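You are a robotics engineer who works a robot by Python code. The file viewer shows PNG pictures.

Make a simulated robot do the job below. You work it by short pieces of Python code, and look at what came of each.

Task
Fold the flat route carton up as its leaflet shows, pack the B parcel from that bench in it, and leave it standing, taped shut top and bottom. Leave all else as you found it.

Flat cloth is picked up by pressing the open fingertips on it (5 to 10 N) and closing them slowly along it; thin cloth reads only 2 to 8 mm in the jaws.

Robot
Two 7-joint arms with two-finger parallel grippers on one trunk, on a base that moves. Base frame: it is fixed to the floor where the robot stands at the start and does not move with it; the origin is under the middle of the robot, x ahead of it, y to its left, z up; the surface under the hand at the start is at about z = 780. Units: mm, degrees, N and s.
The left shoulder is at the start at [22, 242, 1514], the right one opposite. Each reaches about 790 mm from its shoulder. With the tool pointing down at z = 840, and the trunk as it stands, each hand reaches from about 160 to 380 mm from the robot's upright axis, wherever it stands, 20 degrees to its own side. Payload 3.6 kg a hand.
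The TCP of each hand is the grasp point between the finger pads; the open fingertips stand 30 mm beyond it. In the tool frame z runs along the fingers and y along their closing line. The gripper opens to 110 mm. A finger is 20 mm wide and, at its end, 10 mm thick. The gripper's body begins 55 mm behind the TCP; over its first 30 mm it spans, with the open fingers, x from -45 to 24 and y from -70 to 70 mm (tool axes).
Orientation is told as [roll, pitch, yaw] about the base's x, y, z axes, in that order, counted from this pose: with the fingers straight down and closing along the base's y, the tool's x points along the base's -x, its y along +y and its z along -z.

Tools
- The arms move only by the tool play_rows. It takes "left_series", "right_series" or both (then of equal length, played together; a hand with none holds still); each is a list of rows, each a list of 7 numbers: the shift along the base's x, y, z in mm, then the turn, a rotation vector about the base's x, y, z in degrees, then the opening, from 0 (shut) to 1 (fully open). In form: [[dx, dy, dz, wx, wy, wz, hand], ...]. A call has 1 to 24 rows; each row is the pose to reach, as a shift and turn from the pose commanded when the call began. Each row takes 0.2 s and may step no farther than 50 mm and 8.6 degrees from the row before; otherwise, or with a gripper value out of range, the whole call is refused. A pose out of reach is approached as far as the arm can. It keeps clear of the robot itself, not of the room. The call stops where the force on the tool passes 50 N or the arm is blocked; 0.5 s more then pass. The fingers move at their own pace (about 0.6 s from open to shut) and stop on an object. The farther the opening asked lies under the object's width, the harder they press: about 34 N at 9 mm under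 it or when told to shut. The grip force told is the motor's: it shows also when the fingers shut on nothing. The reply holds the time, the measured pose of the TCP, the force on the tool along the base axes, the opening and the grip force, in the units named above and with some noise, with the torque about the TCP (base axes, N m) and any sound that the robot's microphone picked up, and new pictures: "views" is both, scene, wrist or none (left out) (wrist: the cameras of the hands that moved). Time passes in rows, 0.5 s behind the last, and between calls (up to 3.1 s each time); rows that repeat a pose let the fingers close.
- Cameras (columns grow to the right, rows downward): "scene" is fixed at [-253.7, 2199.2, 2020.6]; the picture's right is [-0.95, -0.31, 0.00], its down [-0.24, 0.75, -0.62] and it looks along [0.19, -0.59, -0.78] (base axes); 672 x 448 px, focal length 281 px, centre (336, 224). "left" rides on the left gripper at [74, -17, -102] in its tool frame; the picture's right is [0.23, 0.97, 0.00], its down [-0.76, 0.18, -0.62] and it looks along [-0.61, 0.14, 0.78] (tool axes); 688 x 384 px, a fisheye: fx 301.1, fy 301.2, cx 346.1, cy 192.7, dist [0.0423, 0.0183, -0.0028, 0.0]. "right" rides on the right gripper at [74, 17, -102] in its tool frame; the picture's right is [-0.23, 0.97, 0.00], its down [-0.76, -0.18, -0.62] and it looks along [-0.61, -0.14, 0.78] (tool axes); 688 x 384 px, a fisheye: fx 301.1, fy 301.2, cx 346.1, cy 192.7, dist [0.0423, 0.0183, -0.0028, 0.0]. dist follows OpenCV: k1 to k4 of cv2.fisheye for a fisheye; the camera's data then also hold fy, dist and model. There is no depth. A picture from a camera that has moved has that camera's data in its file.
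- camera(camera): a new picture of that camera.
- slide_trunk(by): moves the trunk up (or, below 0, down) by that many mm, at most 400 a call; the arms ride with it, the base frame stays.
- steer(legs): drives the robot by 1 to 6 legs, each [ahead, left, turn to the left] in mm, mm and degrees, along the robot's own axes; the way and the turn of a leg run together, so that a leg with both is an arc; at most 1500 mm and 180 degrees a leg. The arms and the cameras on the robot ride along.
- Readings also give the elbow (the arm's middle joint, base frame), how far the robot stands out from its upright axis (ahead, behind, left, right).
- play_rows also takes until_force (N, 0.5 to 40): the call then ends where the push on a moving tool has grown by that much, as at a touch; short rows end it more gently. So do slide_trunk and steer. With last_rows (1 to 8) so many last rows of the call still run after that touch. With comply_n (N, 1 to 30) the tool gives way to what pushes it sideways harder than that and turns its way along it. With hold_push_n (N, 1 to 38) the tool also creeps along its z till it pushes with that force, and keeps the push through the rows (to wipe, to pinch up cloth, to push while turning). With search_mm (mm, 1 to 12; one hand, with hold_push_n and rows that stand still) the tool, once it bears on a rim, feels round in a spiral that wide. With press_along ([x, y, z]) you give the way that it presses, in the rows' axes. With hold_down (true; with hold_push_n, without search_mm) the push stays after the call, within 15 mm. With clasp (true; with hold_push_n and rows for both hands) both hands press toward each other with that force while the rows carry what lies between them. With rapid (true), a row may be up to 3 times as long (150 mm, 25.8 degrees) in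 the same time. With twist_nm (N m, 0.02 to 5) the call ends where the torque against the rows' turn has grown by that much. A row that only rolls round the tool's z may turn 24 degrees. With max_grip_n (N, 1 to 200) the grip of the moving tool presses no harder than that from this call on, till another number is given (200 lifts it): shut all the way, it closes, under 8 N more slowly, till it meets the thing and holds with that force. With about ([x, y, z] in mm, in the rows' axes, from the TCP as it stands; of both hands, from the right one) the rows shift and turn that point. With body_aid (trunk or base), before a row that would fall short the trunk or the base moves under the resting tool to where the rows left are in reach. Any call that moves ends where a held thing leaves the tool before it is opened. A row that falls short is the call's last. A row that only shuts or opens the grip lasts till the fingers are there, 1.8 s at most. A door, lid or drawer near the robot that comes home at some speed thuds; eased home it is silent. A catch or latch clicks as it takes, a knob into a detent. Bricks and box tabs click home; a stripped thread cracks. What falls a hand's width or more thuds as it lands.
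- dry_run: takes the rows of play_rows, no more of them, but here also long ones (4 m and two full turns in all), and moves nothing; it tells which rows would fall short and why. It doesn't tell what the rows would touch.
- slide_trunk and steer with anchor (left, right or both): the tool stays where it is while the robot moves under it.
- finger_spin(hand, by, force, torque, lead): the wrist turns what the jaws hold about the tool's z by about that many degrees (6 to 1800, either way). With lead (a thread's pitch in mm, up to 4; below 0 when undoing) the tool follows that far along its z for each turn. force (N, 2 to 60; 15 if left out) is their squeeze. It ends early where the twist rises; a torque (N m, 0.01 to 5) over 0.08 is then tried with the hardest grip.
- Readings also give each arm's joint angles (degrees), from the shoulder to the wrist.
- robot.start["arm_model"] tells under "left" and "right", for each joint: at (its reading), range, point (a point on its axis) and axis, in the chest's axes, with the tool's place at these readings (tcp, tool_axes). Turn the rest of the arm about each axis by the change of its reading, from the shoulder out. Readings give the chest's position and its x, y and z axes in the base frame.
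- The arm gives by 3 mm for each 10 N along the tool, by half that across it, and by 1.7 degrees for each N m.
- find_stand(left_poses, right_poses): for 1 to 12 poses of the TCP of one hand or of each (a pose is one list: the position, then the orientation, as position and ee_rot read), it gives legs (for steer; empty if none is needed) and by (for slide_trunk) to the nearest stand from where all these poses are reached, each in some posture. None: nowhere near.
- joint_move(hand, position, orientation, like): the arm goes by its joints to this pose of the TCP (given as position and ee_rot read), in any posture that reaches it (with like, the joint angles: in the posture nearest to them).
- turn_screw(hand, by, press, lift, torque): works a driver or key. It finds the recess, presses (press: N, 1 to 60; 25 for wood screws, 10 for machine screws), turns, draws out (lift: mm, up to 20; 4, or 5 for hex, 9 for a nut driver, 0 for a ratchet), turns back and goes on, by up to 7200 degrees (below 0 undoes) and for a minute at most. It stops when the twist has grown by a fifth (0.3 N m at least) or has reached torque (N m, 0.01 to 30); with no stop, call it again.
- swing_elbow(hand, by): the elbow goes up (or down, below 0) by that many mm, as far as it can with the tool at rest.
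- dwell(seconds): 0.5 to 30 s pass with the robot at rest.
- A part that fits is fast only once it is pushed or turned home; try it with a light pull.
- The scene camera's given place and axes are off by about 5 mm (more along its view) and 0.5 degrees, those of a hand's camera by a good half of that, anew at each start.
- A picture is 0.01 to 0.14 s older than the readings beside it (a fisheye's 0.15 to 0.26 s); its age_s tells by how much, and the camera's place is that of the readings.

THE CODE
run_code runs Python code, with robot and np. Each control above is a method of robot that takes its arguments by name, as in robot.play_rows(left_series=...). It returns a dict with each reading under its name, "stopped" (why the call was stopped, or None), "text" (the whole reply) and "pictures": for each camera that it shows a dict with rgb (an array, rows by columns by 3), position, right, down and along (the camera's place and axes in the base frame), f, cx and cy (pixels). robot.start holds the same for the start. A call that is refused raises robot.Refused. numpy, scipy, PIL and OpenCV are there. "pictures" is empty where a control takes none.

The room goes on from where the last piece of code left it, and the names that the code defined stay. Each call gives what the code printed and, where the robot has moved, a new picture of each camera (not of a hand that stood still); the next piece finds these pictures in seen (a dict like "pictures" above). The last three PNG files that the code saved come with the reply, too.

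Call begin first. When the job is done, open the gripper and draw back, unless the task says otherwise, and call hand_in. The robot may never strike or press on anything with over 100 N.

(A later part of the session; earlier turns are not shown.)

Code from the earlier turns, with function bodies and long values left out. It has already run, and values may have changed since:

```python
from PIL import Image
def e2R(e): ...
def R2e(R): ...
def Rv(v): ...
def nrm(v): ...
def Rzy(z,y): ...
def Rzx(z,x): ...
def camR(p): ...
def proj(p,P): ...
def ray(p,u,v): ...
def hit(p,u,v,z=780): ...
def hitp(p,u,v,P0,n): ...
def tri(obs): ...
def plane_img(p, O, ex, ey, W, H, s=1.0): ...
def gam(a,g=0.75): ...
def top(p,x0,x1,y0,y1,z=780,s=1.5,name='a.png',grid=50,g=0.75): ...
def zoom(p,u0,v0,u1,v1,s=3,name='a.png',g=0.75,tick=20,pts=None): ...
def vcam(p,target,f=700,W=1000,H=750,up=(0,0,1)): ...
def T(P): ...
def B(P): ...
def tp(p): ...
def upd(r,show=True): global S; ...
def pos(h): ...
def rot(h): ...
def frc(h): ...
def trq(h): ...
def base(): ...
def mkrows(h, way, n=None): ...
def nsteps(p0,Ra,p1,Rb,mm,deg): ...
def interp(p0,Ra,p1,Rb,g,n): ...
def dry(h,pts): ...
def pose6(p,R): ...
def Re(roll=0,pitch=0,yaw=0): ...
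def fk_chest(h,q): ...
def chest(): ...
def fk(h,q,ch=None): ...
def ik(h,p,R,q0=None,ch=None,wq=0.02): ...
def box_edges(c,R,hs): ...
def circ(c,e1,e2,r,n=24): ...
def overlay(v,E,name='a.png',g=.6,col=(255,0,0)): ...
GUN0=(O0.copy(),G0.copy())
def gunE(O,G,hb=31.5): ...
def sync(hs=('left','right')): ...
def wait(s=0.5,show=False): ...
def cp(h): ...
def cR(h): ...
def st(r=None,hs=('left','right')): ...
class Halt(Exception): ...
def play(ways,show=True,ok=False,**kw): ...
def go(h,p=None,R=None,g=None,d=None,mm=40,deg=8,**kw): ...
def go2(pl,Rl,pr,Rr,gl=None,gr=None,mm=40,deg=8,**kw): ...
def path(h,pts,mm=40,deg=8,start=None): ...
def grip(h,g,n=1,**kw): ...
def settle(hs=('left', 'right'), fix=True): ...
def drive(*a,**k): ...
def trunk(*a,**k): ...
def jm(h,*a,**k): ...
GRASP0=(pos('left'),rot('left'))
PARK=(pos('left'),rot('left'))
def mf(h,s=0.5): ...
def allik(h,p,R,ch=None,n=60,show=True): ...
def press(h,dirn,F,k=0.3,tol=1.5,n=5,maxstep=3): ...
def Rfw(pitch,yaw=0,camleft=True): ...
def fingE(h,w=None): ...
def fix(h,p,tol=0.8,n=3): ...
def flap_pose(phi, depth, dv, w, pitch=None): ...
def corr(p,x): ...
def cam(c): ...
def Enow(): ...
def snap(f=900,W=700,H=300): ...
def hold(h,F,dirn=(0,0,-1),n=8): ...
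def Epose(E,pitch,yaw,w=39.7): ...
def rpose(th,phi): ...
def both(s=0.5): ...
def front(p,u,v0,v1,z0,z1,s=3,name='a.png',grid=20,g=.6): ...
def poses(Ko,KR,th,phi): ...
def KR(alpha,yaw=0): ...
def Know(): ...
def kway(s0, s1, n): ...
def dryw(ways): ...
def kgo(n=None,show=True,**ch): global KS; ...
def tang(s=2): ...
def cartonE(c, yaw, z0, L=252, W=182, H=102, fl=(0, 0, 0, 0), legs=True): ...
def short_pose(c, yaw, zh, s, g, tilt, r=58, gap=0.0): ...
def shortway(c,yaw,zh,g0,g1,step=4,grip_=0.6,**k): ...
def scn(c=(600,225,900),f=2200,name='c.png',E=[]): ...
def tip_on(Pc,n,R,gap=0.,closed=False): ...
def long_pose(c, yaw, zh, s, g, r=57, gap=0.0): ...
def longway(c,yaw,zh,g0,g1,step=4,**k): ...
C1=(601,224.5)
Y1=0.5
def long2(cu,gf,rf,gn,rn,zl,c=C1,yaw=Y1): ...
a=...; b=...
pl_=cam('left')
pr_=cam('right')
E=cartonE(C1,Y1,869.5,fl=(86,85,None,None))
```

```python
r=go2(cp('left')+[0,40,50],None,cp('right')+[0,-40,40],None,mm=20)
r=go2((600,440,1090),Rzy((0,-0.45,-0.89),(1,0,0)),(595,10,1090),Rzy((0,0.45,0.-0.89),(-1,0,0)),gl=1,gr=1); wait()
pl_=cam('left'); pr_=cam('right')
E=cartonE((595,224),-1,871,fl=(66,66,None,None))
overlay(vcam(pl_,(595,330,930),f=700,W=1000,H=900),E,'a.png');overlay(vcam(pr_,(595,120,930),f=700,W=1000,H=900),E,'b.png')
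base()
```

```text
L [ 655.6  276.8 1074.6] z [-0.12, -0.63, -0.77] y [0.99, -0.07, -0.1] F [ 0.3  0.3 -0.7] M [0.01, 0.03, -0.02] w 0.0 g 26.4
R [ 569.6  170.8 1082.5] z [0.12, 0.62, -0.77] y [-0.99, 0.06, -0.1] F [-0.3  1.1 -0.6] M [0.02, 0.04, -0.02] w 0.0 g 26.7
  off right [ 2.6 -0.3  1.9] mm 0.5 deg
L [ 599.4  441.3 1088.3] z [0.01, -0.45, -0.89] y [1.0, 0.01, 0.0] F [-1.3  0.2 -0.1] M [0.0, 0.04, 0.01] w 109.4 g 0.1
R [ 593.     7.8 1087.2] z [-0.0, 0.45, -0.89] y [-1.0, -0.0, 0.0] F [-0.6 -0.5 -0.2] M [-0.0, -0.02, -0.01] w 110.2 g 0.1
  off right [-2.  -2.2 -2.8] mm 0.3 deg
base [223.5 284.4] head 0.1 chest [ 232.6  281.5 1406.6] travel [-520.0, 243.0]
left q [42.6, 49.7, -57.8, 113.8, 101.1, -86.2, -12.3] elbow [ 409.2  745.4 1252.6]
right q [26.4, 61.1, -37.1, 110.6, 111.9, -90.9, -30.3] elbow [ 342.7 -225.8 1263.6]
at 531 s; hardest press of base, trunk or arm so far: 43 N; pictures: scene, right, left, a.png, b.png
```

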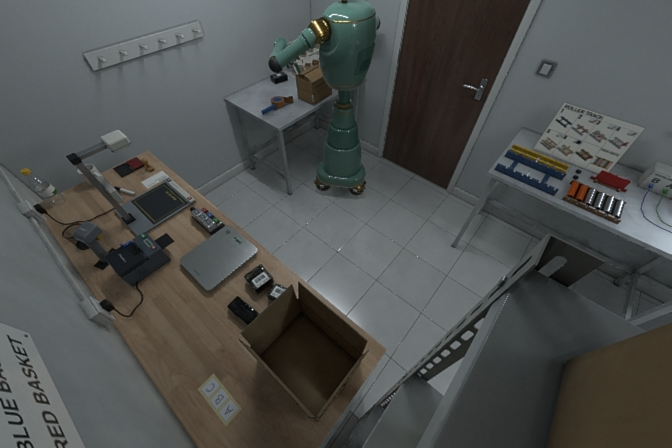

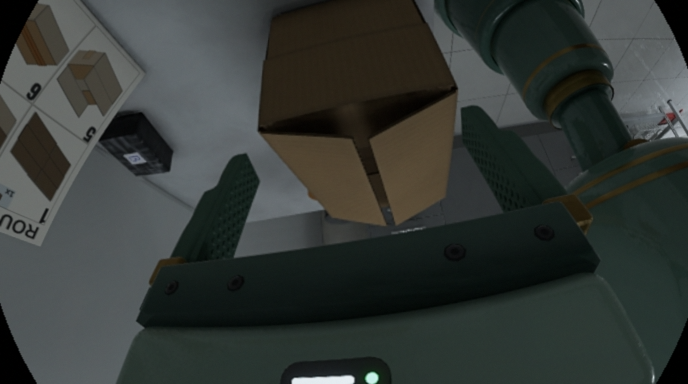

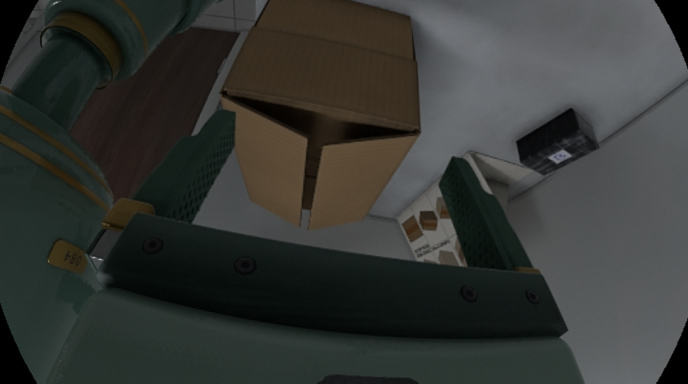

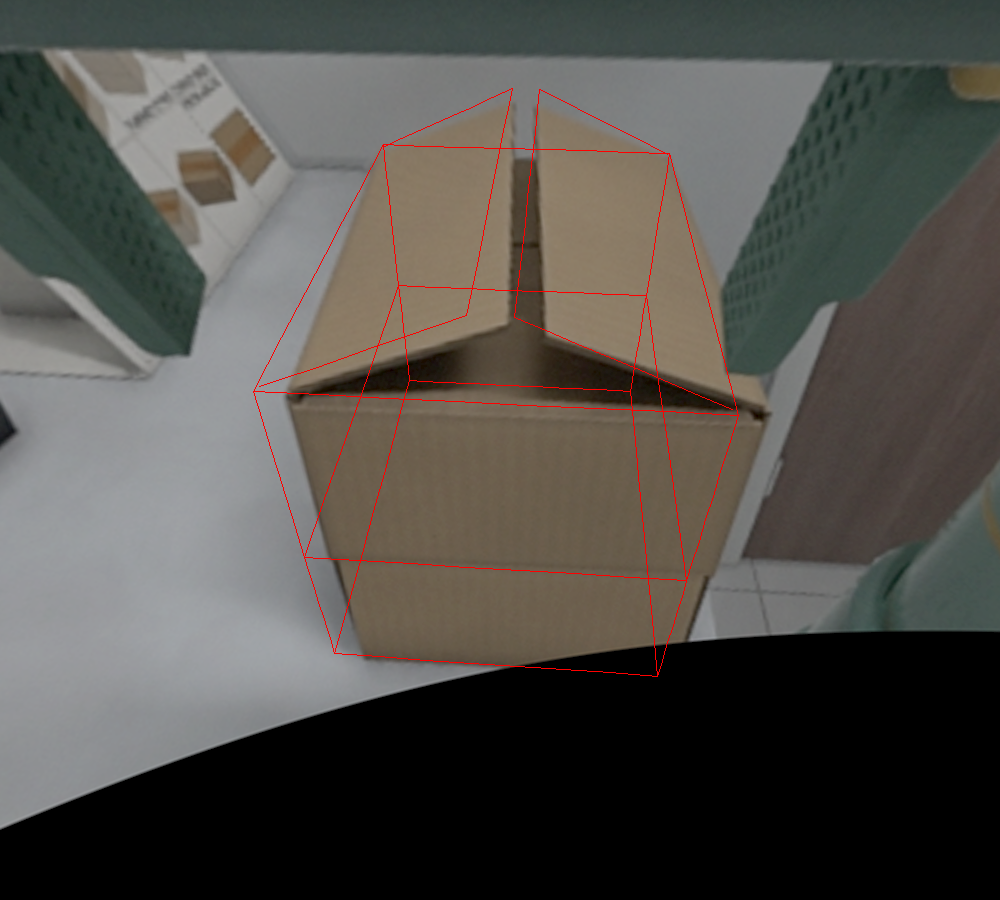

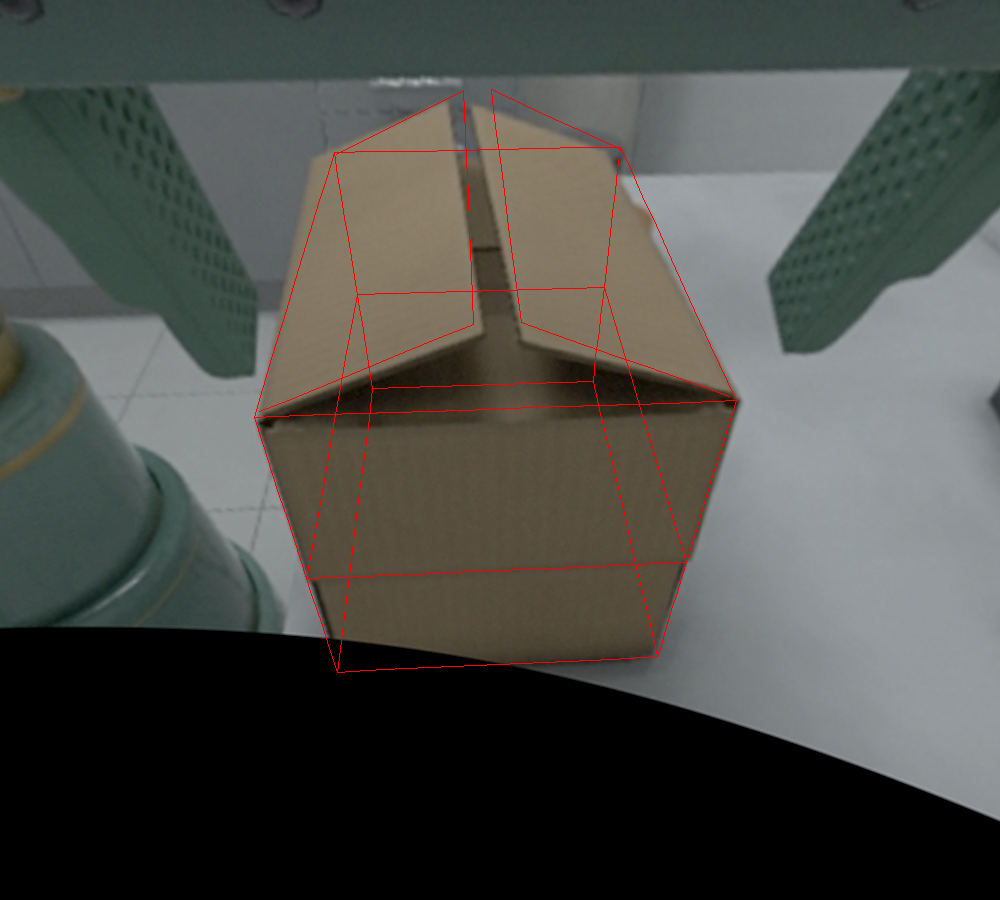

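```python
va=vcam(pl_,(595,330,930),f=700,W=1000,H=900); vb=vcam(pr_,(595,120,930),f=700,W=1000,H=900)
for nm,a,b in[('far-left',(288,391),(610,152)),('near-left',(770,412),(312,158)),('far-right',(381,150),(740,400)),('near-right',(672,157),(258,420))]:
    print(nm,tri([(va,*a),(vb,*b)]))
# gun pose when parked
GrelP=GRASP0[1].T@(GUN0[0]-GRASP0[0]); GrelR=GRASP0[1].T@GUN0[1]
O1=PARK[0]+PARK[1]@GrelP; G1=PARK[1]@GrelR; O1[2]=808; print(O1,np.round(G1,2).tolist())
def gun_grasp(O,G,al=35,a0=205,dz=8):
    a,b,c=G.T; s,cc=np.sin(np.radians(al)),np.cos(np.radians(al))
    R=Rzx(c*cc-a*s,-a*cc-c*s)
    return O+a*a0+b*31.5-c*dz,R
pg,Rg=gun_grasp(O1,G1); print(pg,np.round(Rg,2).tolist())
r=robot.find_stand(left_poses=[pose6(pg,Rg),pose6(pg-Rg[:,2]*90,Rg)]); print(r['text'])
o=allik('left',pg,Rg,(np.array([260,330,1300.]),np.eye(3)),n=25)
```

```text
far-left (array([678.6, 343.4, 971. ]), array([5.8, 3.6]))
near-left (array([493. , 347.1, 971.7]), array([1.1, 0.7]))
far-right (array([685.7,  98.6, 971. ]), array([1.4, 2.2]))
near-right (array([501.4, 101. , 970.8]), array([1.8, 3. ]))
[661.2 432.2 808. ] [[0.01, 1.0, -0.0], [1.0, -0.01, -0.0], [-0.0, -0.0, -1.0]]
[694.  637.1 815.2] [[-0.0, -1.0, -0.01], [-0.82, 0.01, -0.58], [0.58, 0.0, -0.82]]
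legs: []
by: -300.0
[  24   16   10   55   81 -114  109] elbow [ 427  660 1039]
[ 41  43 -68  55 129 -71  99] elbow [ 450  766 1123]
[  32    0   44   55  142  126 -170] elbow [ 461  594 1046]
[  25   30  -21   55 -137   96 -129] elbow [ 423  719 1064]
[  32   39  -44   55 -112   82 -122] elbow [ 433  750 1093]
[  39   42  -62   55  -96   73 -120] elbow [ 446  763 1116]
[  53   45  -93   55  -67   61 -122] elbow [ 472  771 1153]
[  59   44 -106   55  -55   57 -125] elbow [ 484  768 1167]
[  65   42 -120   55  -40   54 -130] elbow [ 499  762 1183]
at 531 s; hardest press of base, trunk or arm so far: 43 N; pictures: scene
```

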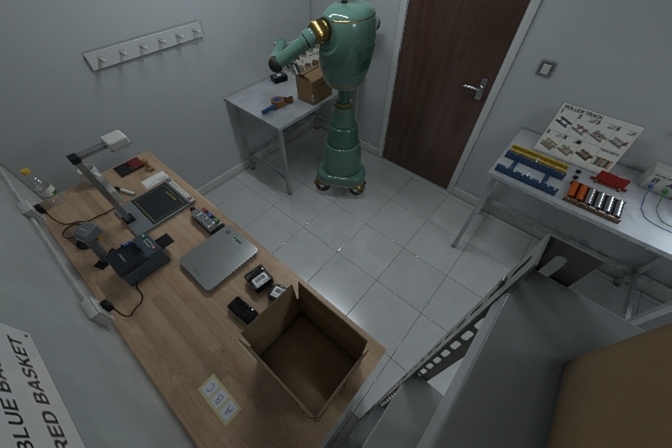

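```python
C1=(589.7,222.5);Y1=1.8
r=play({'right':path('right',[((560,-20,1160),Re(10,0,45)),((540,-40,1200),Re(0,-10,0))])})
r=play({'left':path('left',[((580,540,1120),Re(0,0,0),0.5)])})
r=drive(235,440,0)
r=trunk(-110)
pre=pg-Rg[:,2]*80+[0,0,20]
w=path('left',[((660,680,980),Rv([0,0,-20])@Rg),(pre,Rg),(pg,Rg)])
dryw({'left':w})
```

```text
R [ 540.   -41.7 1199.9] z [0.17, 0.0, -0.98] y [0.0, 1.0, 0.0] F [-0.5  0.2  0.2] M [-0.04, -0.01, 0.0] w 110.2 g 0.0
L [ 579.3  539.9 1118.9] z [0.0, 0.0, -1.0] y [-0.01, 1.0, 0.0] F [-1.  -0.4  0.3] M [-0.0, -0.02, 0.01] w 54.9 g 0.2
L [ 590.7  693.8 1119.6] z [0.0, 0.0, -1.0] y [-0.01, 1.0, 0.0] F [ 0.5 -1.1  0.1] M [0.02, 0.01, 0.01] w 54.9 g 0.1
R [ 551.1  113.8 1199.7] z [0.17, 0.01, -0.99] y [-0.0, 1.0, 0.01] F [-0.2  0.   0.4] M [0.03, -0.01, -0.01] w 110.2 g 0.0
base [235.4 439. ] head 0.2 chest [ 245.1  435.8 1407.8] travel [-521.0, 243.0]
left q [57.7, 58.7, -69.8, 122.3, 106.9, -111.2, 96.6] elbow [ 424.1  932.8 1313.9]
right q [51.6, 80.6, -52.5, 138.6, 110.3, -106.1, 89.3] elbow [ 331.6 -108.3 1372.8]
L [ 590.1  697.2 1009.5] z [0.0, 0.0, -1.0] y [-0.01, 1.0, 0.0] F [-0.1  0.8  0. ] M [-0.03, 0.01, 0.03] w 54.9 g 0.1
R [ 550.6  117.  1090.3] z [0.17, 0.01, -0.98] y [-0.0, 1.0, 0.01] F [ 0.2  0.8 -0.6] M [0.01, -0.01, -0.02] w 110.2 g 0.1
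base [235.4 438.7] head 0.2 chest [ 260.6  437.9 1297.6] travel [-411.0, 353.0]
left q [67.0, 61.5, -78.9, 125.9, 105.5, -105.5, 97.1] elbow [ 437.4  943.1 1224.7]
right q [48.3, 83.1, -47.1, 141.9, 109.9, -105.0, 89.9] elbow [ 337.  -110.9 1268.1]
every row is in reach
at 541 s; hardest press of base, trunk or arm so far: 43 N; pictures: scene, right, left
```

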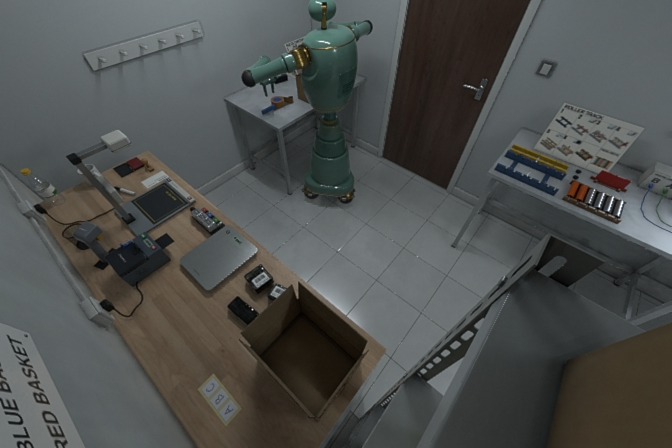

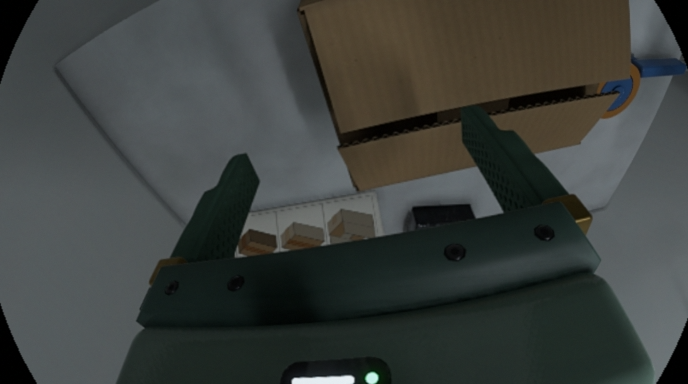

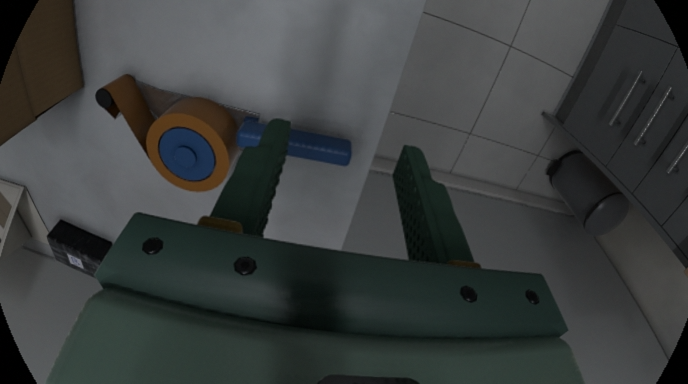

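```python
p0_=cam('left')
r=play({'left':path('left',[((660,680,980),Rv([0,0,-20])@Rg),(pre,Rg)])}); settle('left')
p=cam('left')
i1=overlay(vcam(p,(690,640,815),f=800,W=700,H=800,up=(0,1,0.3)),gunE(O1,G1)+fingE('left'),None)
i2=overlay(vcam(p0_,(690,570,815),f=800,W=800,H=800,up=(1,0,0)),gunE(O1,G1),None)
Image.fromarray(np.hstack([i1,i2])).save('a.png')
```

```text
L [693.3 683.3 900.1] z [-0.01, -0.57, -0.82] y [-1.0, 0.01, 0.01] F [-0.3 -0.3  0.2] M [-0.02, -0.02, 0.0] w 54.9 g 0.1
err {'left': array([-0.8,  0.2, -0. ])}
at 546 s; hardest press of base, trunk or arm so far: 43 N; pictures: scene, left, a.png
```

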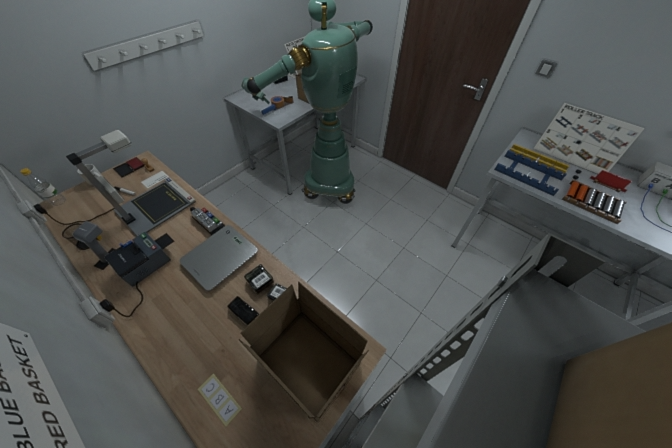

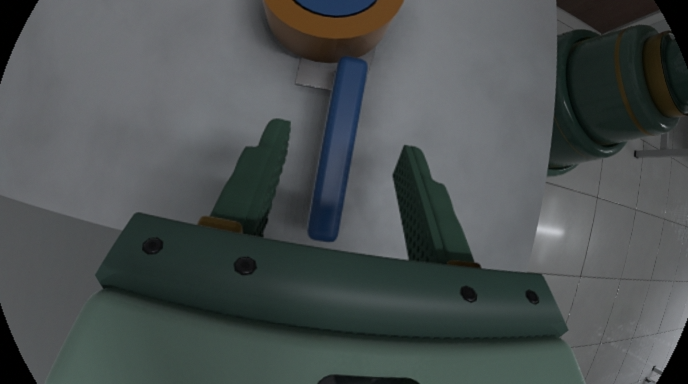

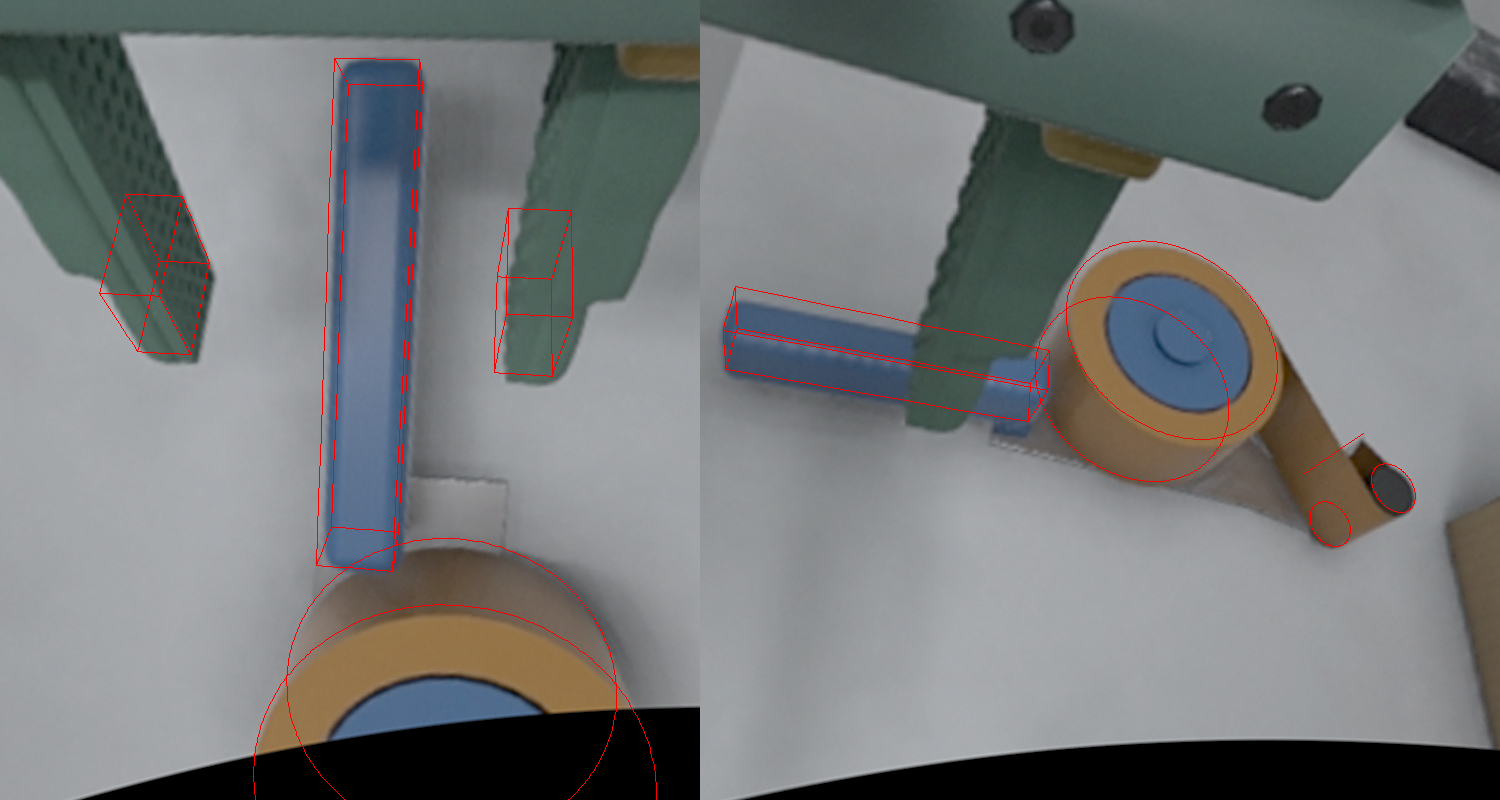

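```python
O1=O1+[-1,-2,0]; pg,Rg=gun_grasp(O1,G1,a0=203)
r=go('left',pg-Rg[:,2]*30,Rg,mm=15,g=0.4); fix('left',pg-Rg[:,2]*30,n=2)
r=go('left',d=Rg[:,2]*30,mm=5,until_force=5)
r=grip('left',0,n=2); print(mf('left'))
GRASP1=(pos('left'),rot('left'))
GP=rot('left').T@(O1-pos('left')); GRm=rot('left').T@G1; print(GP)
def gun_now(): return pos('left')+rot('left')@GP,rot('left')@GRm
def Ge(e,yaw=0,lean=0):
    e=np.radians(e); a=np.array([0,np.cos(e),np.sin(e)]); c=np.array([1.,0,0]); return Rv([0,0,yaw])@Rv([0,lean,0])@np.c_[a,np.cross(c,a),c]
def gun_tcp(O,G):
    R=G@GRm.T; return np.array(O,float)-R@GP,R
r=go('left',d=(0,0,30),mm=6); print(mf('left'))
r=go('left',d=(0,30,130),mm=25)
```

```text
L [692.9 649.5 840.1] z [-0.01, -0.58, -0.82] y [-1.0, 0.01, 0.0] F [-0.3 -0.1 -0.4] M [0.0, -0.01, 0.06] w 44.1 g 0.0
left at [693.5 649.2 839.5]
L [693.3 632.6 813.4] z [-0.0, -0.58, -0.82] y [-1.0, 0.01, 0.0] F [ 0.5  0.5 -0.1] M [0.01, -0.04, -0.01] w 44.1 g 0.1
L [692.9 632.8 813.9] z [-0.0, -0.58, -0.81] y [-1.0, 0.0, -0.0] F [0.9 0.2 0. ] M [-0.0, -0.07, 0.15] w 21.8 g 33.8
[1.2 0.8 1.2]
[162.1  31.7 121.9]
L [693.4 631.4 844.5] z [-0.01, -0.58, -0.82] y [-1.0, 0.01, 0.0] F [-0.   0.3 -5. ] M [0.36, 0.07, 0.01] w 21.8 g 34.3
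[ 0.1  0.2 -4.3]
L [691.4 661.2 975.8] z [-0.01, -0.58, -0.82] y [-1.0, 0.01, 0.0] F [ 0.2  0.3 -4.4] M [0.32, 0.09, -0.01] w 21.8 g 34.2
at 557 s; hardest press of base, trunk or arm so far: 43 N; pictures: scene, left
```

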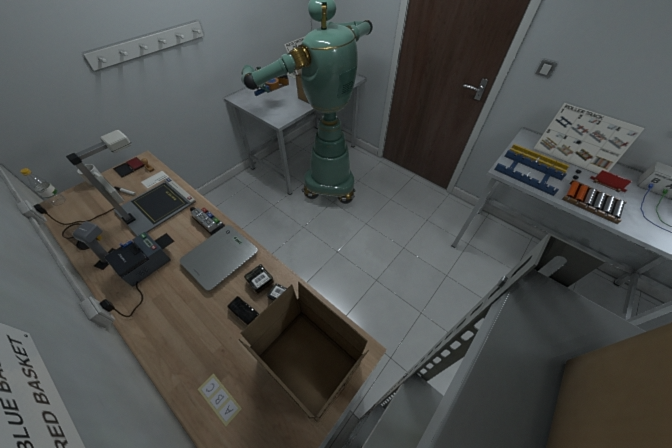

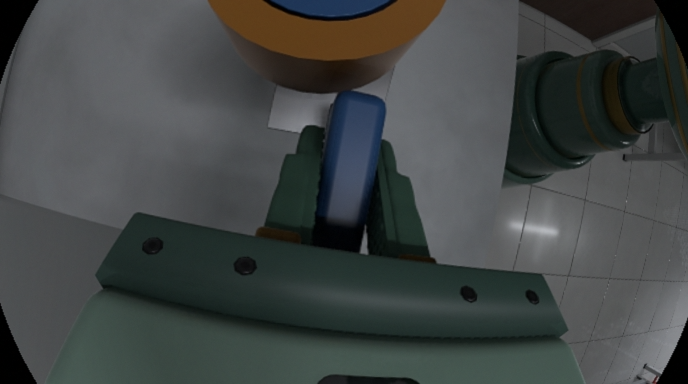

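```python
REF1=cam('left')
r=trunk(160)
ZT=975.
def Cp(a,b,z): return np.array([C1[0],C1[1],0])+Rv([0,0,Y1])@[a,b,z]
def gpose(b,z,e,a=0): return gun_tcp(Cp(a,b,z),Ge(e,Y1))
def hold_pose(a,b,z,head=40,pitch=40):
    R=Re(0,-(90-pitch),head+Y1); return tip_on(Cp(a,b,z),np.array([0,0,1.]),R),R
LP=[gpose(-165,ZT-55,88),gpose(-138,ZT-55,88),gpose(-126,ZT+12,80),gpose(0,ZT+12,60),gpose(138,ZT-50,30),gpose(170,ZT-50,55)]
RP_=[hold_pose(0,20,ZT),hold_pose(0,20,ZT+50),hold_pose(-60,0,ZT,head=10)]
for t in LP+RP_: print(t[0],t[0]-190*t[1][:,2])
r=robot.find_stand(left_poses=[pose6(*t) for t in LP],right_poses=[pose6(*t) for t in RP_]); print(r['text'])
for bu,bv,hd,cz in[(110,290,-20,1420),(120,280,-15,1450),(140,300,-25,1480),(150,250,-10,1500)]:
    ch=(np.array([bu+6,bv,cz]),Rv([0,0,hd])); print(bu,bv,hd,cz)
    for t in LP[::2]+LP[-1:]:
        q,e=ik('left',*t,[60,10,-70,70,60,-60,60],ch); print('  L',q.round(),round(e,1),fk('left',q,ch)[2][3].round())
    for t in RP_[::2]:
        q,e=ik('right',*t,[30,30,-50,90,80,-60,60],ch); print('  R',q.round(),round(e,1),fk('right',q,ch)[2][3].round())
```

```text
L [ 693.4  661.7 1134. ] z [-0.01, -0.58, -0.82] y [-1.0, 0.01, 0.0] F [ 0.2 -0.1 -3.1] M [0.36, 0.1, -0.04] w 21.8 g 33.9
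R [ 550.8  116.3 1248. ] z [0.17, 0.01, -0.99] y [-0.0, 1.0, 0.01] F [-0.1  0.5  0.1] M [0.0, 0.0, 0.0] w 110.2 g 0.0
base [235.5 438.7] head 0.2 chest [ 241.8  438.5 1457. ] travel [-571.0, 193.0]
left q [57.5, 51.8, -72.0, 87.8, 123.6, -74.5, 134.4] elbow [ 444.3  907.5 1349.2]
right q [48.4, 79.4, -49.4, 137.9, 110.7, -107.6, 89.7] elbow [ 331.  -107.9 1418.1]
[ 588.9   33.2 1123.7] [ 433.4   33.  1232.9]
[ 588.1   60.1 1123.7] [ 432.6   60.  1232.9]
[ 586.8  100.7 1192.1] [ 430.8  115.7 1299.5]
[ 580.7  296.5 1178.2] [ 423.5  347.  1272.4]
[ 573.6  520.1 1053.5] [ 415.3  610.2 1107.3]
[ 574.8  482.8 1109. ] [ 417.4  541.3 1198. ]
[ 577.1  231.8 1000.9] [ 468.6  134.8 1123.1]
[ 577.1  231.8 1050.9] [ 468.6  134.8 1173.1]
[ 514.   217.3 1000.9] [ 371.5  187.6 1123.1]
legs: [[-75.0, -300.0, 0.0]]
by: -100.0
110 290 -20 1420
  L [  52.  -17.  -72.   56.   23. -107.  124.] 0.0 [ 396.  320. 1248.]
  L [  38.   -8.  -53.   90.   15. -118.  113.] 0.0 [ 385.  380. 1190.]
  L [-36.  50.  -4. 112.  98.  14.   2.] 0.1 [ 209.  766. 1238.]
  L [-26.  15.  14. 131.  35. -53.  54.] 0.0 [ 148.  629. 1138.]
  R [ 41.   9. -74.  73.  53. -36.   7.] 0.0 [ 243.  -34. 1189.]
  R [ 24.  10. -69.  93.   9. -62.  64.] 0.0 [ 168.  -18. 1139.]
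120 280 -15 1450
  L [  57.  -21.  -88.   49.   32. -100.  130.] 0.2 [ 398.  314. 1296.]
  L [  38.   -8.  -60.   87.   14. -113.  115.] 0.0 [ 382.  389. 1219.]
  L [-27.  44.  -8. 105.  60.   6.  38.] 0.1 [ 186.  734. 1233.]
  L [-24.  20.   6. 125.  31. -45.  54.] 0.0 [ 146.  638. 1171.]
  R [ 37.  12. -74.  74.  43. -32.  14.] 0.0 [ 258.  -46. 1206.]
  R [ 20.  13. -68.  92.   1. -60.  70.] 0.0 [ 182.  -28. 1161.]
140 300 -25 1480
  L [  46.  -16.  -74.   53.   19. -105.  131.] 0.0 [ 415.  317. 1284.]
  L [  31.   -5.  -56.   90.    8. -116.  119.] 0.0 [ 401.  393. 1223.]
  L [-41.  33.   1. 105.  41.  14.  47.] 0.0 [ 204.  730. 1265.]
  L [-37.   7.  15. 127.  28. -35.  44.] 0.0 [ 140.  622. 1216.]
  R [ 39.   5. -82.  62.  59. -24.  -6.] 0.0 [ 246.   -9. 1241.]
  R [ 18.   8. -70.  84.  -1. -49.  59.] 0.0 [ 152.   10. 1187.]
150 250 -10 1500
  L [ 47. -21. -90.  52.  22. -97. 130.] 2.0 [ 397.  312. 1310.]
  L [  32.   -6.  -67.   88.    9. -107.  116.] 0.0 [ 379.  396. 1247.]
  L [-16.  52. -30.  92.  50.  24.  45.] 0.0 [ 227.  722. 1296.]
  L [-26.  25.   1. 116.  31. -31.  48.] 0.0 [ 144.  630. 1232.]
  R [ 28.  12. -70.  72.  27. -28.  22.] 0.0 [ 277.  -55. 1229.]
  R [ 16.  12. -73.  85. -11. -59.  84.] 0.0 [ 218.  -44. 1203.]
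at 560 s; hardest press of base, trunk or arm so far: 43 N; pictures: scene, right, left
```

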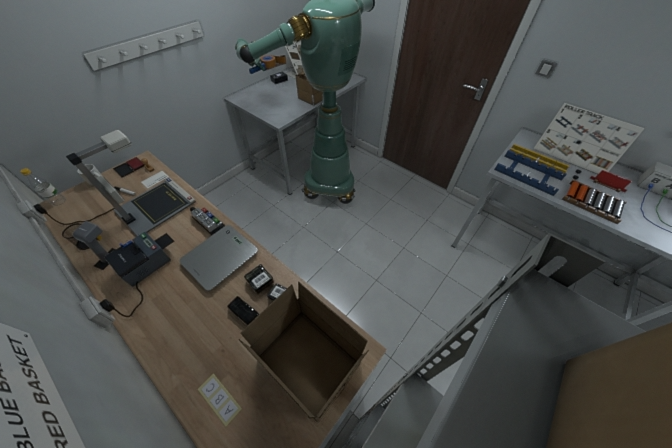

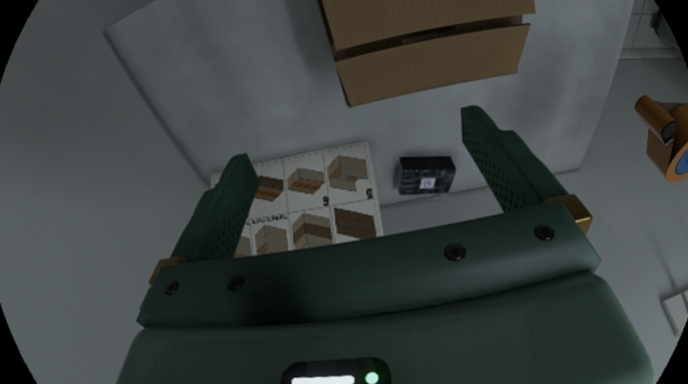

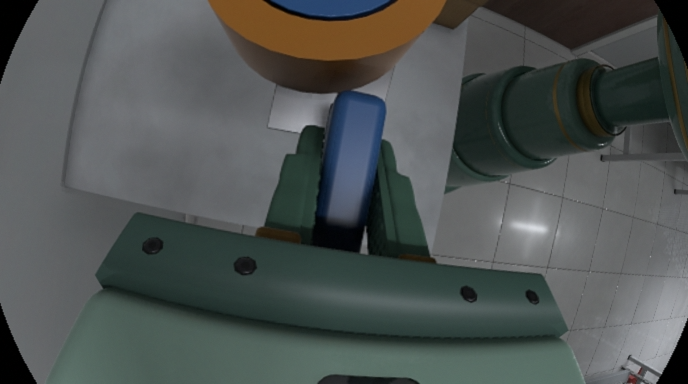

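```python
def gway(pts,mm=30,deg=6,start=None):
    # pts: list of (O,G); interpolates the roller centre
    O,G=(cp('left')+cR('left')@GP,cR('left')@GRm) if start is None else start; w=[]
    for O2,G2 in pts:
        n=nsteps(O,G,np.array(O2,float),G2,mm,deg); n=max(n,nsteps(*gun_tcp(O,G),*gun_tcp(O2,G2),45,8))
        for o,g,_ in interp(O,G,np.array(O2,float),G2,0,n): w.append(gun_tcp(o,g)+(0.,))
        O,G=np.array(O2,float),G2
    return {'left':w}
print(gun_now()[0])
w=gway([((690,520,1100),Ge(0,0,45)),((700,560,1080),Ge(45,0,0))])
if dryw(w): r=play(w)
r=go('right',(560,60,1230),Re(0,-25,10))
r=drive(110,300,-20)
```

```text
[ 660.3  459.4 1128.7]
every row is in reach
L [ 691.1  681.8 1245.7] z [0.82, -0.41, -0.4] y [0.01, 0.7, -0.71] F [-0.4 -0.3 -4. ] M [0.29, 0.05, -0.02] w 21.8 g 34.1
R [ 559.2   61.  1231.4] z [0.42, 0.07, -0.91] y [-0.17, 0.99, -0.0] F [ 0.5 -0.9 -0.2] M [-0.01, -0.01, -0.01] w 110.2 g 0.0
L [ 623.6  377.  1245.4] z [0.63, -0.66, -0.41] y [0.24, 0.66, -0.71] F [ 0.   0.7 -4.1] M [0.3, -0.08, 0.01] w 21.8 g 34.8
R [ 292.5 -162.8 1232.6] z [0.42, -0.07, -0.91] y [0.17, 0.99, -0.0] F [-0.8 -0.6  0.3] M [-0.01, 0.01, 0.0] w 110.2 g 0.2
base [110.8 297.9] head -19.5 chest [ 119.4  298.2 1456.4] travel [-570.0, 193.0]
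left q [24.1, 68.8, -43.2, 128.1, 29.2, -37.0, 109.7] elbow [ 378.4  761.2 1344.3]
right q [38.1, 99.9, -54.2, 138.1, 83.0, -61.9, 56.6] elbow [ -54.6 -227.1 1488.1]
at 569 s; hardest press of base, trunk or arm so far: 43 N; pictures: scene, right, left
```

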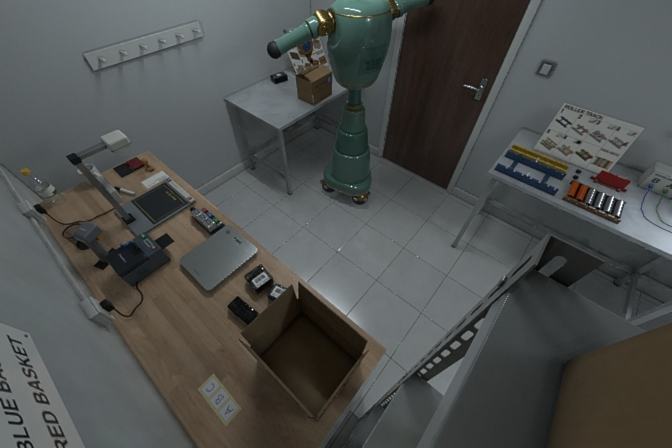

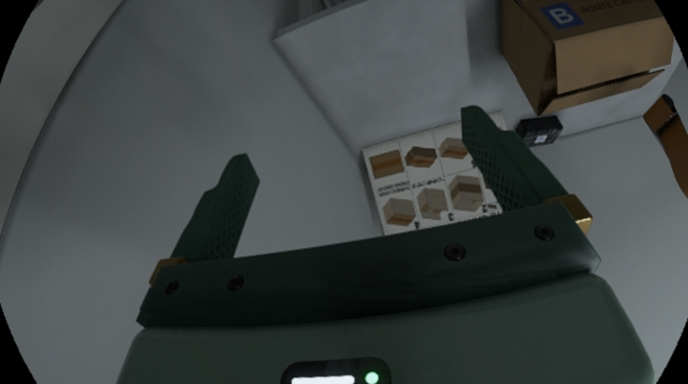

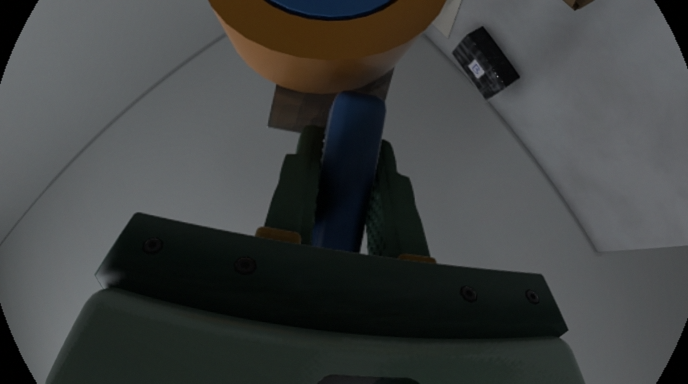

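```python
def hold_pose(a,b,z,head=30,pitch=28,up=True):
    R=Re(0,-(90-pitch),head+Y1)
    if up: R=R@Rv([0,0,180])
    return tip_on(Cp(a,b,z),np.array([0,0,1.]),R),R
def GO(b,z,e,a=0): return Cp(a,b,z),Ge(e,Y1)
w=gway([GO(60,ZT+70,70),GO(-165,ZT+70,88),GO(-165,ZT-55,88),GO(-138,ZT-55,88),GO(-138,ZT,88),GO(-126,ZT+12,80),GO(-50,ZT+12,70),GO(100,ZT+12,45),GO(138,ZT,30),GO(138,ZT-50,30),GO(138,ZT-50,60)],mm=45,deg=8)
dryw(w)
print('up'); o=allik('right',*hold_pose(0,30,ZT),n=40)
print('near flap'); o=allik('right',*hold_pose(-60,0,ZT,head=5),n=30)
```

```text
every row is in reach
up
[ 13  -7 -34  67  47 -28 144] elbow [ 160   82 1161]
[ 17  -2 -44  67  42 -23 157] elbow [ 170   55 1164]
[  27    5  -63   67   22  -16 -167] elbow [ 197   12 1181]
[  39    9  -85   67  -14  -16 -110] elbow [ 235  -18 1212]
[ 45   8 -95  67 -25 -19 -87] elbow [ 254  -25 1230]
[  62    2 -127   67  -32  -33  -42] elbow [ 311  -13 1290]
[  13   -7  -34   67 -147   29  -51] elbow [ 160   84 1161]
[   8  -20  -13   67 -152   40  -78] elbow [ 153  147 1170]
[  24    4  -59   67 -160   18   -6] elbow [ 190   21 1176]
[ 37   8 -82  67 162  16  56] elbow [ 230  -16 1208]
[  48    8 -101   67  140   22   93] elbow [ 265  -27 1241]
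[  57    5 -117   67  133   29  112] elbow [ 294  -22 1271]
near flap
[   8    5  -56   83  -29  -39 -114] elbow [ 109   42 1148]
[  -5   -9  -32   83  -21  -25 -156] elbow [  71  128 1150]
[  10    6  -59   83  -28  -41 -109] elbow [ 116   33 1150]
[  -6  -10  -31   83  -19  -25 -159] elbow [  70  133 1151]
[ 20  11 -72  83 -25 -49 -93] elbow [ 150   -1 1164]
[-11 -21 -18  83   2 -21 163] elbow [  67  187 1169]
[  47   10 -111   83   -8  -69  -55] elbow [ 255  -34 1234]
[ -1  -3 -41  83 138  30  28] elbow [  82   92 1145]
[ 12   7 -62  83 130  43  52] elbow [ 123   25 1153]
[ 24  12 -79  83 129  53  65] elbow [ 167  -13 1173]
[ 34  12 -92  83 130  60  74] elbow [ 202  -29 1195]
at 569 s; hardest press of base, trunk or arm so far: 43 N; pictures: scene
```

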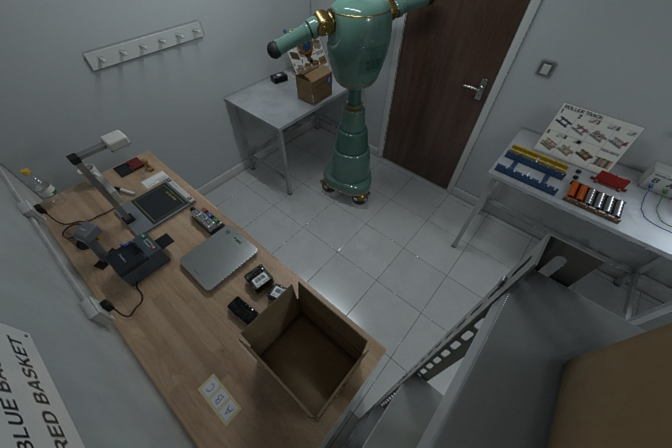

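```python
w=gway([GO(120,ZT+60,70,a=20)]); r=play(w)
pH,RH2=hold_pose(-130,-40,ZT+50,head=25)
w={'right':path('right',[((400,-20,1150),Rfw(55,0,False)),((430,80,1100),Rfw(35,20,False)@Rv([0,0,-20])),(pH,RH2)])}
print(np.round(RH2,2).tolist(), np.round(Rfw(35,20,False)@Rv([0,0,-20]),2).tolist(),np.round(Rfw(35,20,False)@Rv([0,0,20]),2).tolist())
dryw(w)
```

```text
L [ 598.1  383.1 1237.3] z [0.82, -0.18, -0.54] y [-0.02, 0.94, -0.34] F [ 0.6  0.8 -4.1] M [0.2, 0.07, 0.01] w 21.8 g 33.6
[[0.42, 0.45, 0.79], [0.21, -0.89, 0.4], [0.88, 0.0, -0.47]] [[0.51, -0.39, 0.77], [-0.82, -0.51, 0.28], [0.28, -0.77, -0.57]] [[0.14, -0.62, 0.77], [-0.95, 0.14, 0.28], [-0.28, -0.77, -0.57]]
every row is in reach
at 570 s; hardest press of base, trunk or arm so far: 43 N; pictures: scene, left
```

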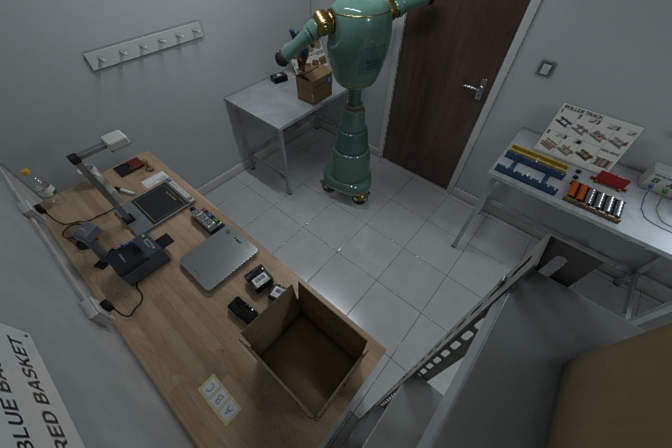

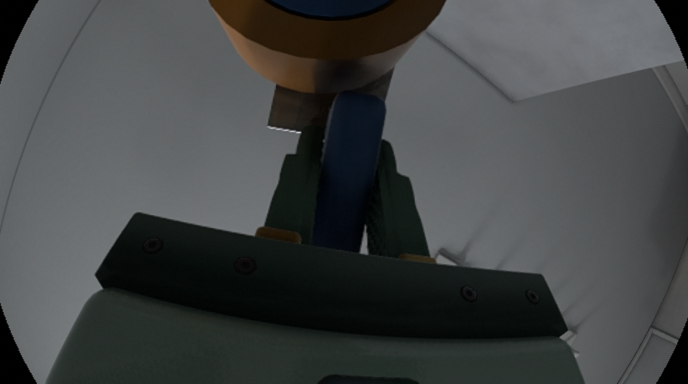

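```python
r=play(w); wait(); base()
pH2,RH3=hold_pose(-100,0,ZT+40,head=30,pitch=8)
p=cam('right')
O,G=gun_now()
overlay(vcam(p,(600,280,1010),f=600,W=1200,H=800),gunE(O,G)+cartonE(C1,Y1,869.5,W=184,fl=(70,70,None,None),legs=False))
```

```text
R [ 444.   169.9 1045.9] z [0.79, 0.4, -0.47] y [0.45, -0.89, 0.0] F [ 0.4 -0.6 -0.1] M [0.0, 0.0, 0.02] w 110.2 g 0.1
base [110.8 297.9] head -19.5 chest [ 118.7  297.6 1457.5] travel [-570.0, 193.0]
left q [27.1, 50.5, -46.9, 137.5, 34.8, -104.4, 124.6] elbow [ 397.6  695.7 1272.1]
right q [43.2, 34.8, -100.9, 107.9, -19.4, -43.6, -83.1] elbow [ 173.2 -140.6 1252.3]
at 578 s; hardest press of base, trunk or arm so far: 43 N; pictures: scene, right, a.png
```

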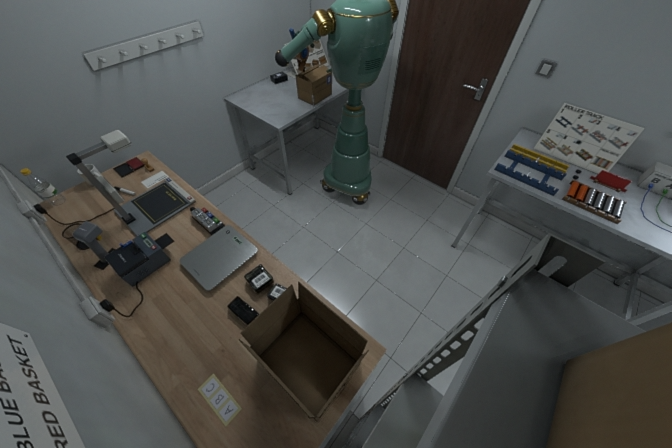

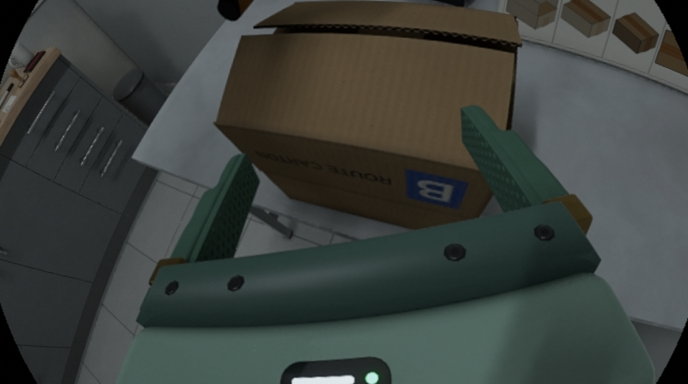

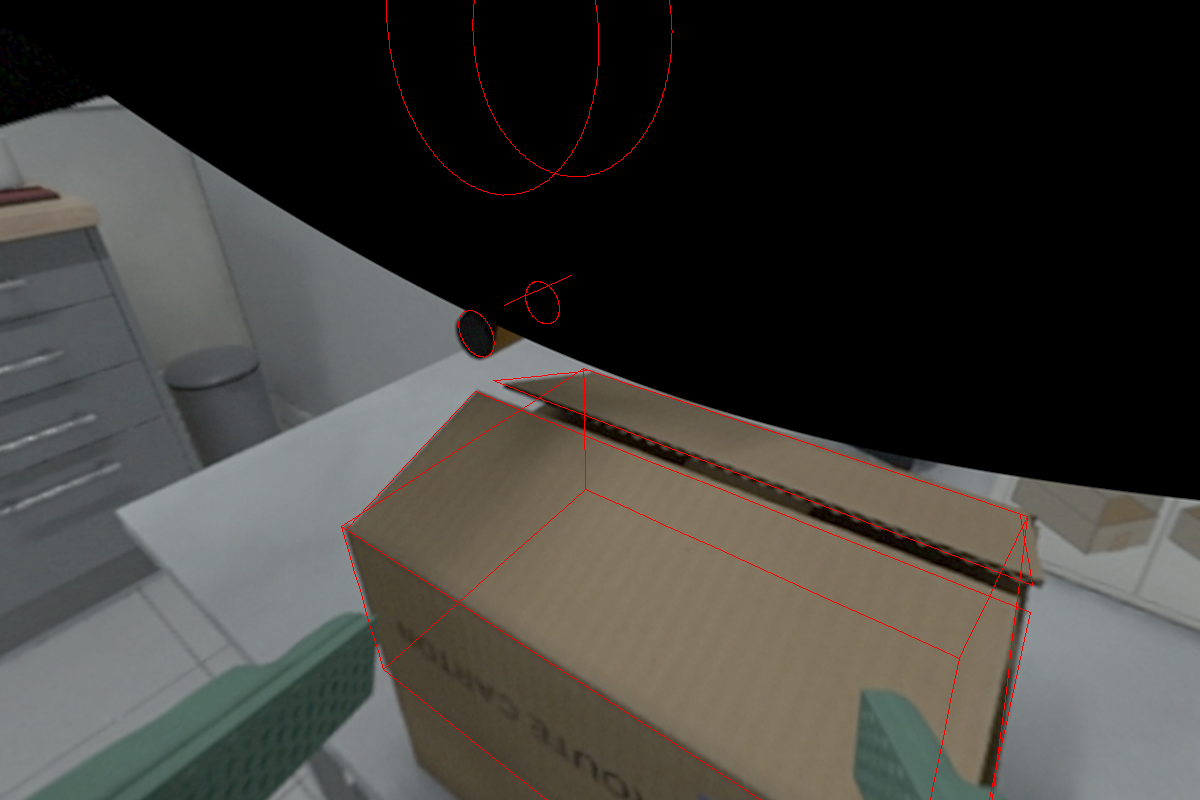

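```python
w=gway([GO(200,ZT+110,70,a=40)]); r=play(w)
pH,RH2=hold_pose(0,50,ZT+48)
w={'right':path('right',[(pH,RH2),(pH-[0,0,46],RH2)])}
if dryw(w):
    r=go('right',pH,RH2,mm=20); fix('right',pH,n=2)
    r=go('right',d=(0,0,-42),mm=3); print(mf('right'))
    press('right',(0,0,-1),12,k=0.4,maxstep=2,n=7)
    r=hold('right',14,n=6); base()
    p=cam('right'); top(p,470,720,60,380,z=ZT,s=3.5,grid=20,g=.6)
```

```text
L [ 613.   463.4 1287.3] z [0.83, -0.18, -0.54] y [-0.02, 0.94, -0.35] F [ 0.4 -0.6 -3.5] M [0.18, 0.01, 0.03] w 21.8 g 33.8
every row is in reach
R [ 573.   264.  1046.1] z [0.75, 0.47, -0.47] y [0.53, -0.85, -0.0] F [-0.5 -0.  -0.2] M [0.03, -0.04, 0.01] w 110.2 g 0.1
right at [ 571.7  262.1 1043.7]
R [ 572.1  263.9 1004.1] z [0.75, 0.47, -0.47] y [0.53, -0.85, -0.0] F [0.6 0.9 4.1] M [0.05, -0.1, 0.04] w 110.2 g 0.2
[0.3 0.5 4.4]
press 12.4 [572.6 263.6 994.9]
R [572.1 263.8 995.1] z [0.76, 0.47, -0.45] y [0.53, -0.85, 0.0] F [ 0.5 -0.7 14.5] M [0.13, -0.31, -0.01] w 110.2 g 0.0
  off right [-1.1  0.3  3.8] mm 1.0 deg
base [110.8 297.9] head -19.5 chest [ 116.4  297.6 1454.8] travel [-570.0, 193.0]
left q [25.9, 73.4, -36.4, 142.5, 44.8, -89.1, 123.0] elbow [ 378.4  770.8 1370.2]
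right q [43.9, 5.5, -95.4, 64.3, -27.4, -20.5, -84.8] elbow [ 253.5   -8.1 1226.2]
at 595 s; hardest press of base, trunk or arm so far: 43 N; pictures: scene, right, left, a.png
```

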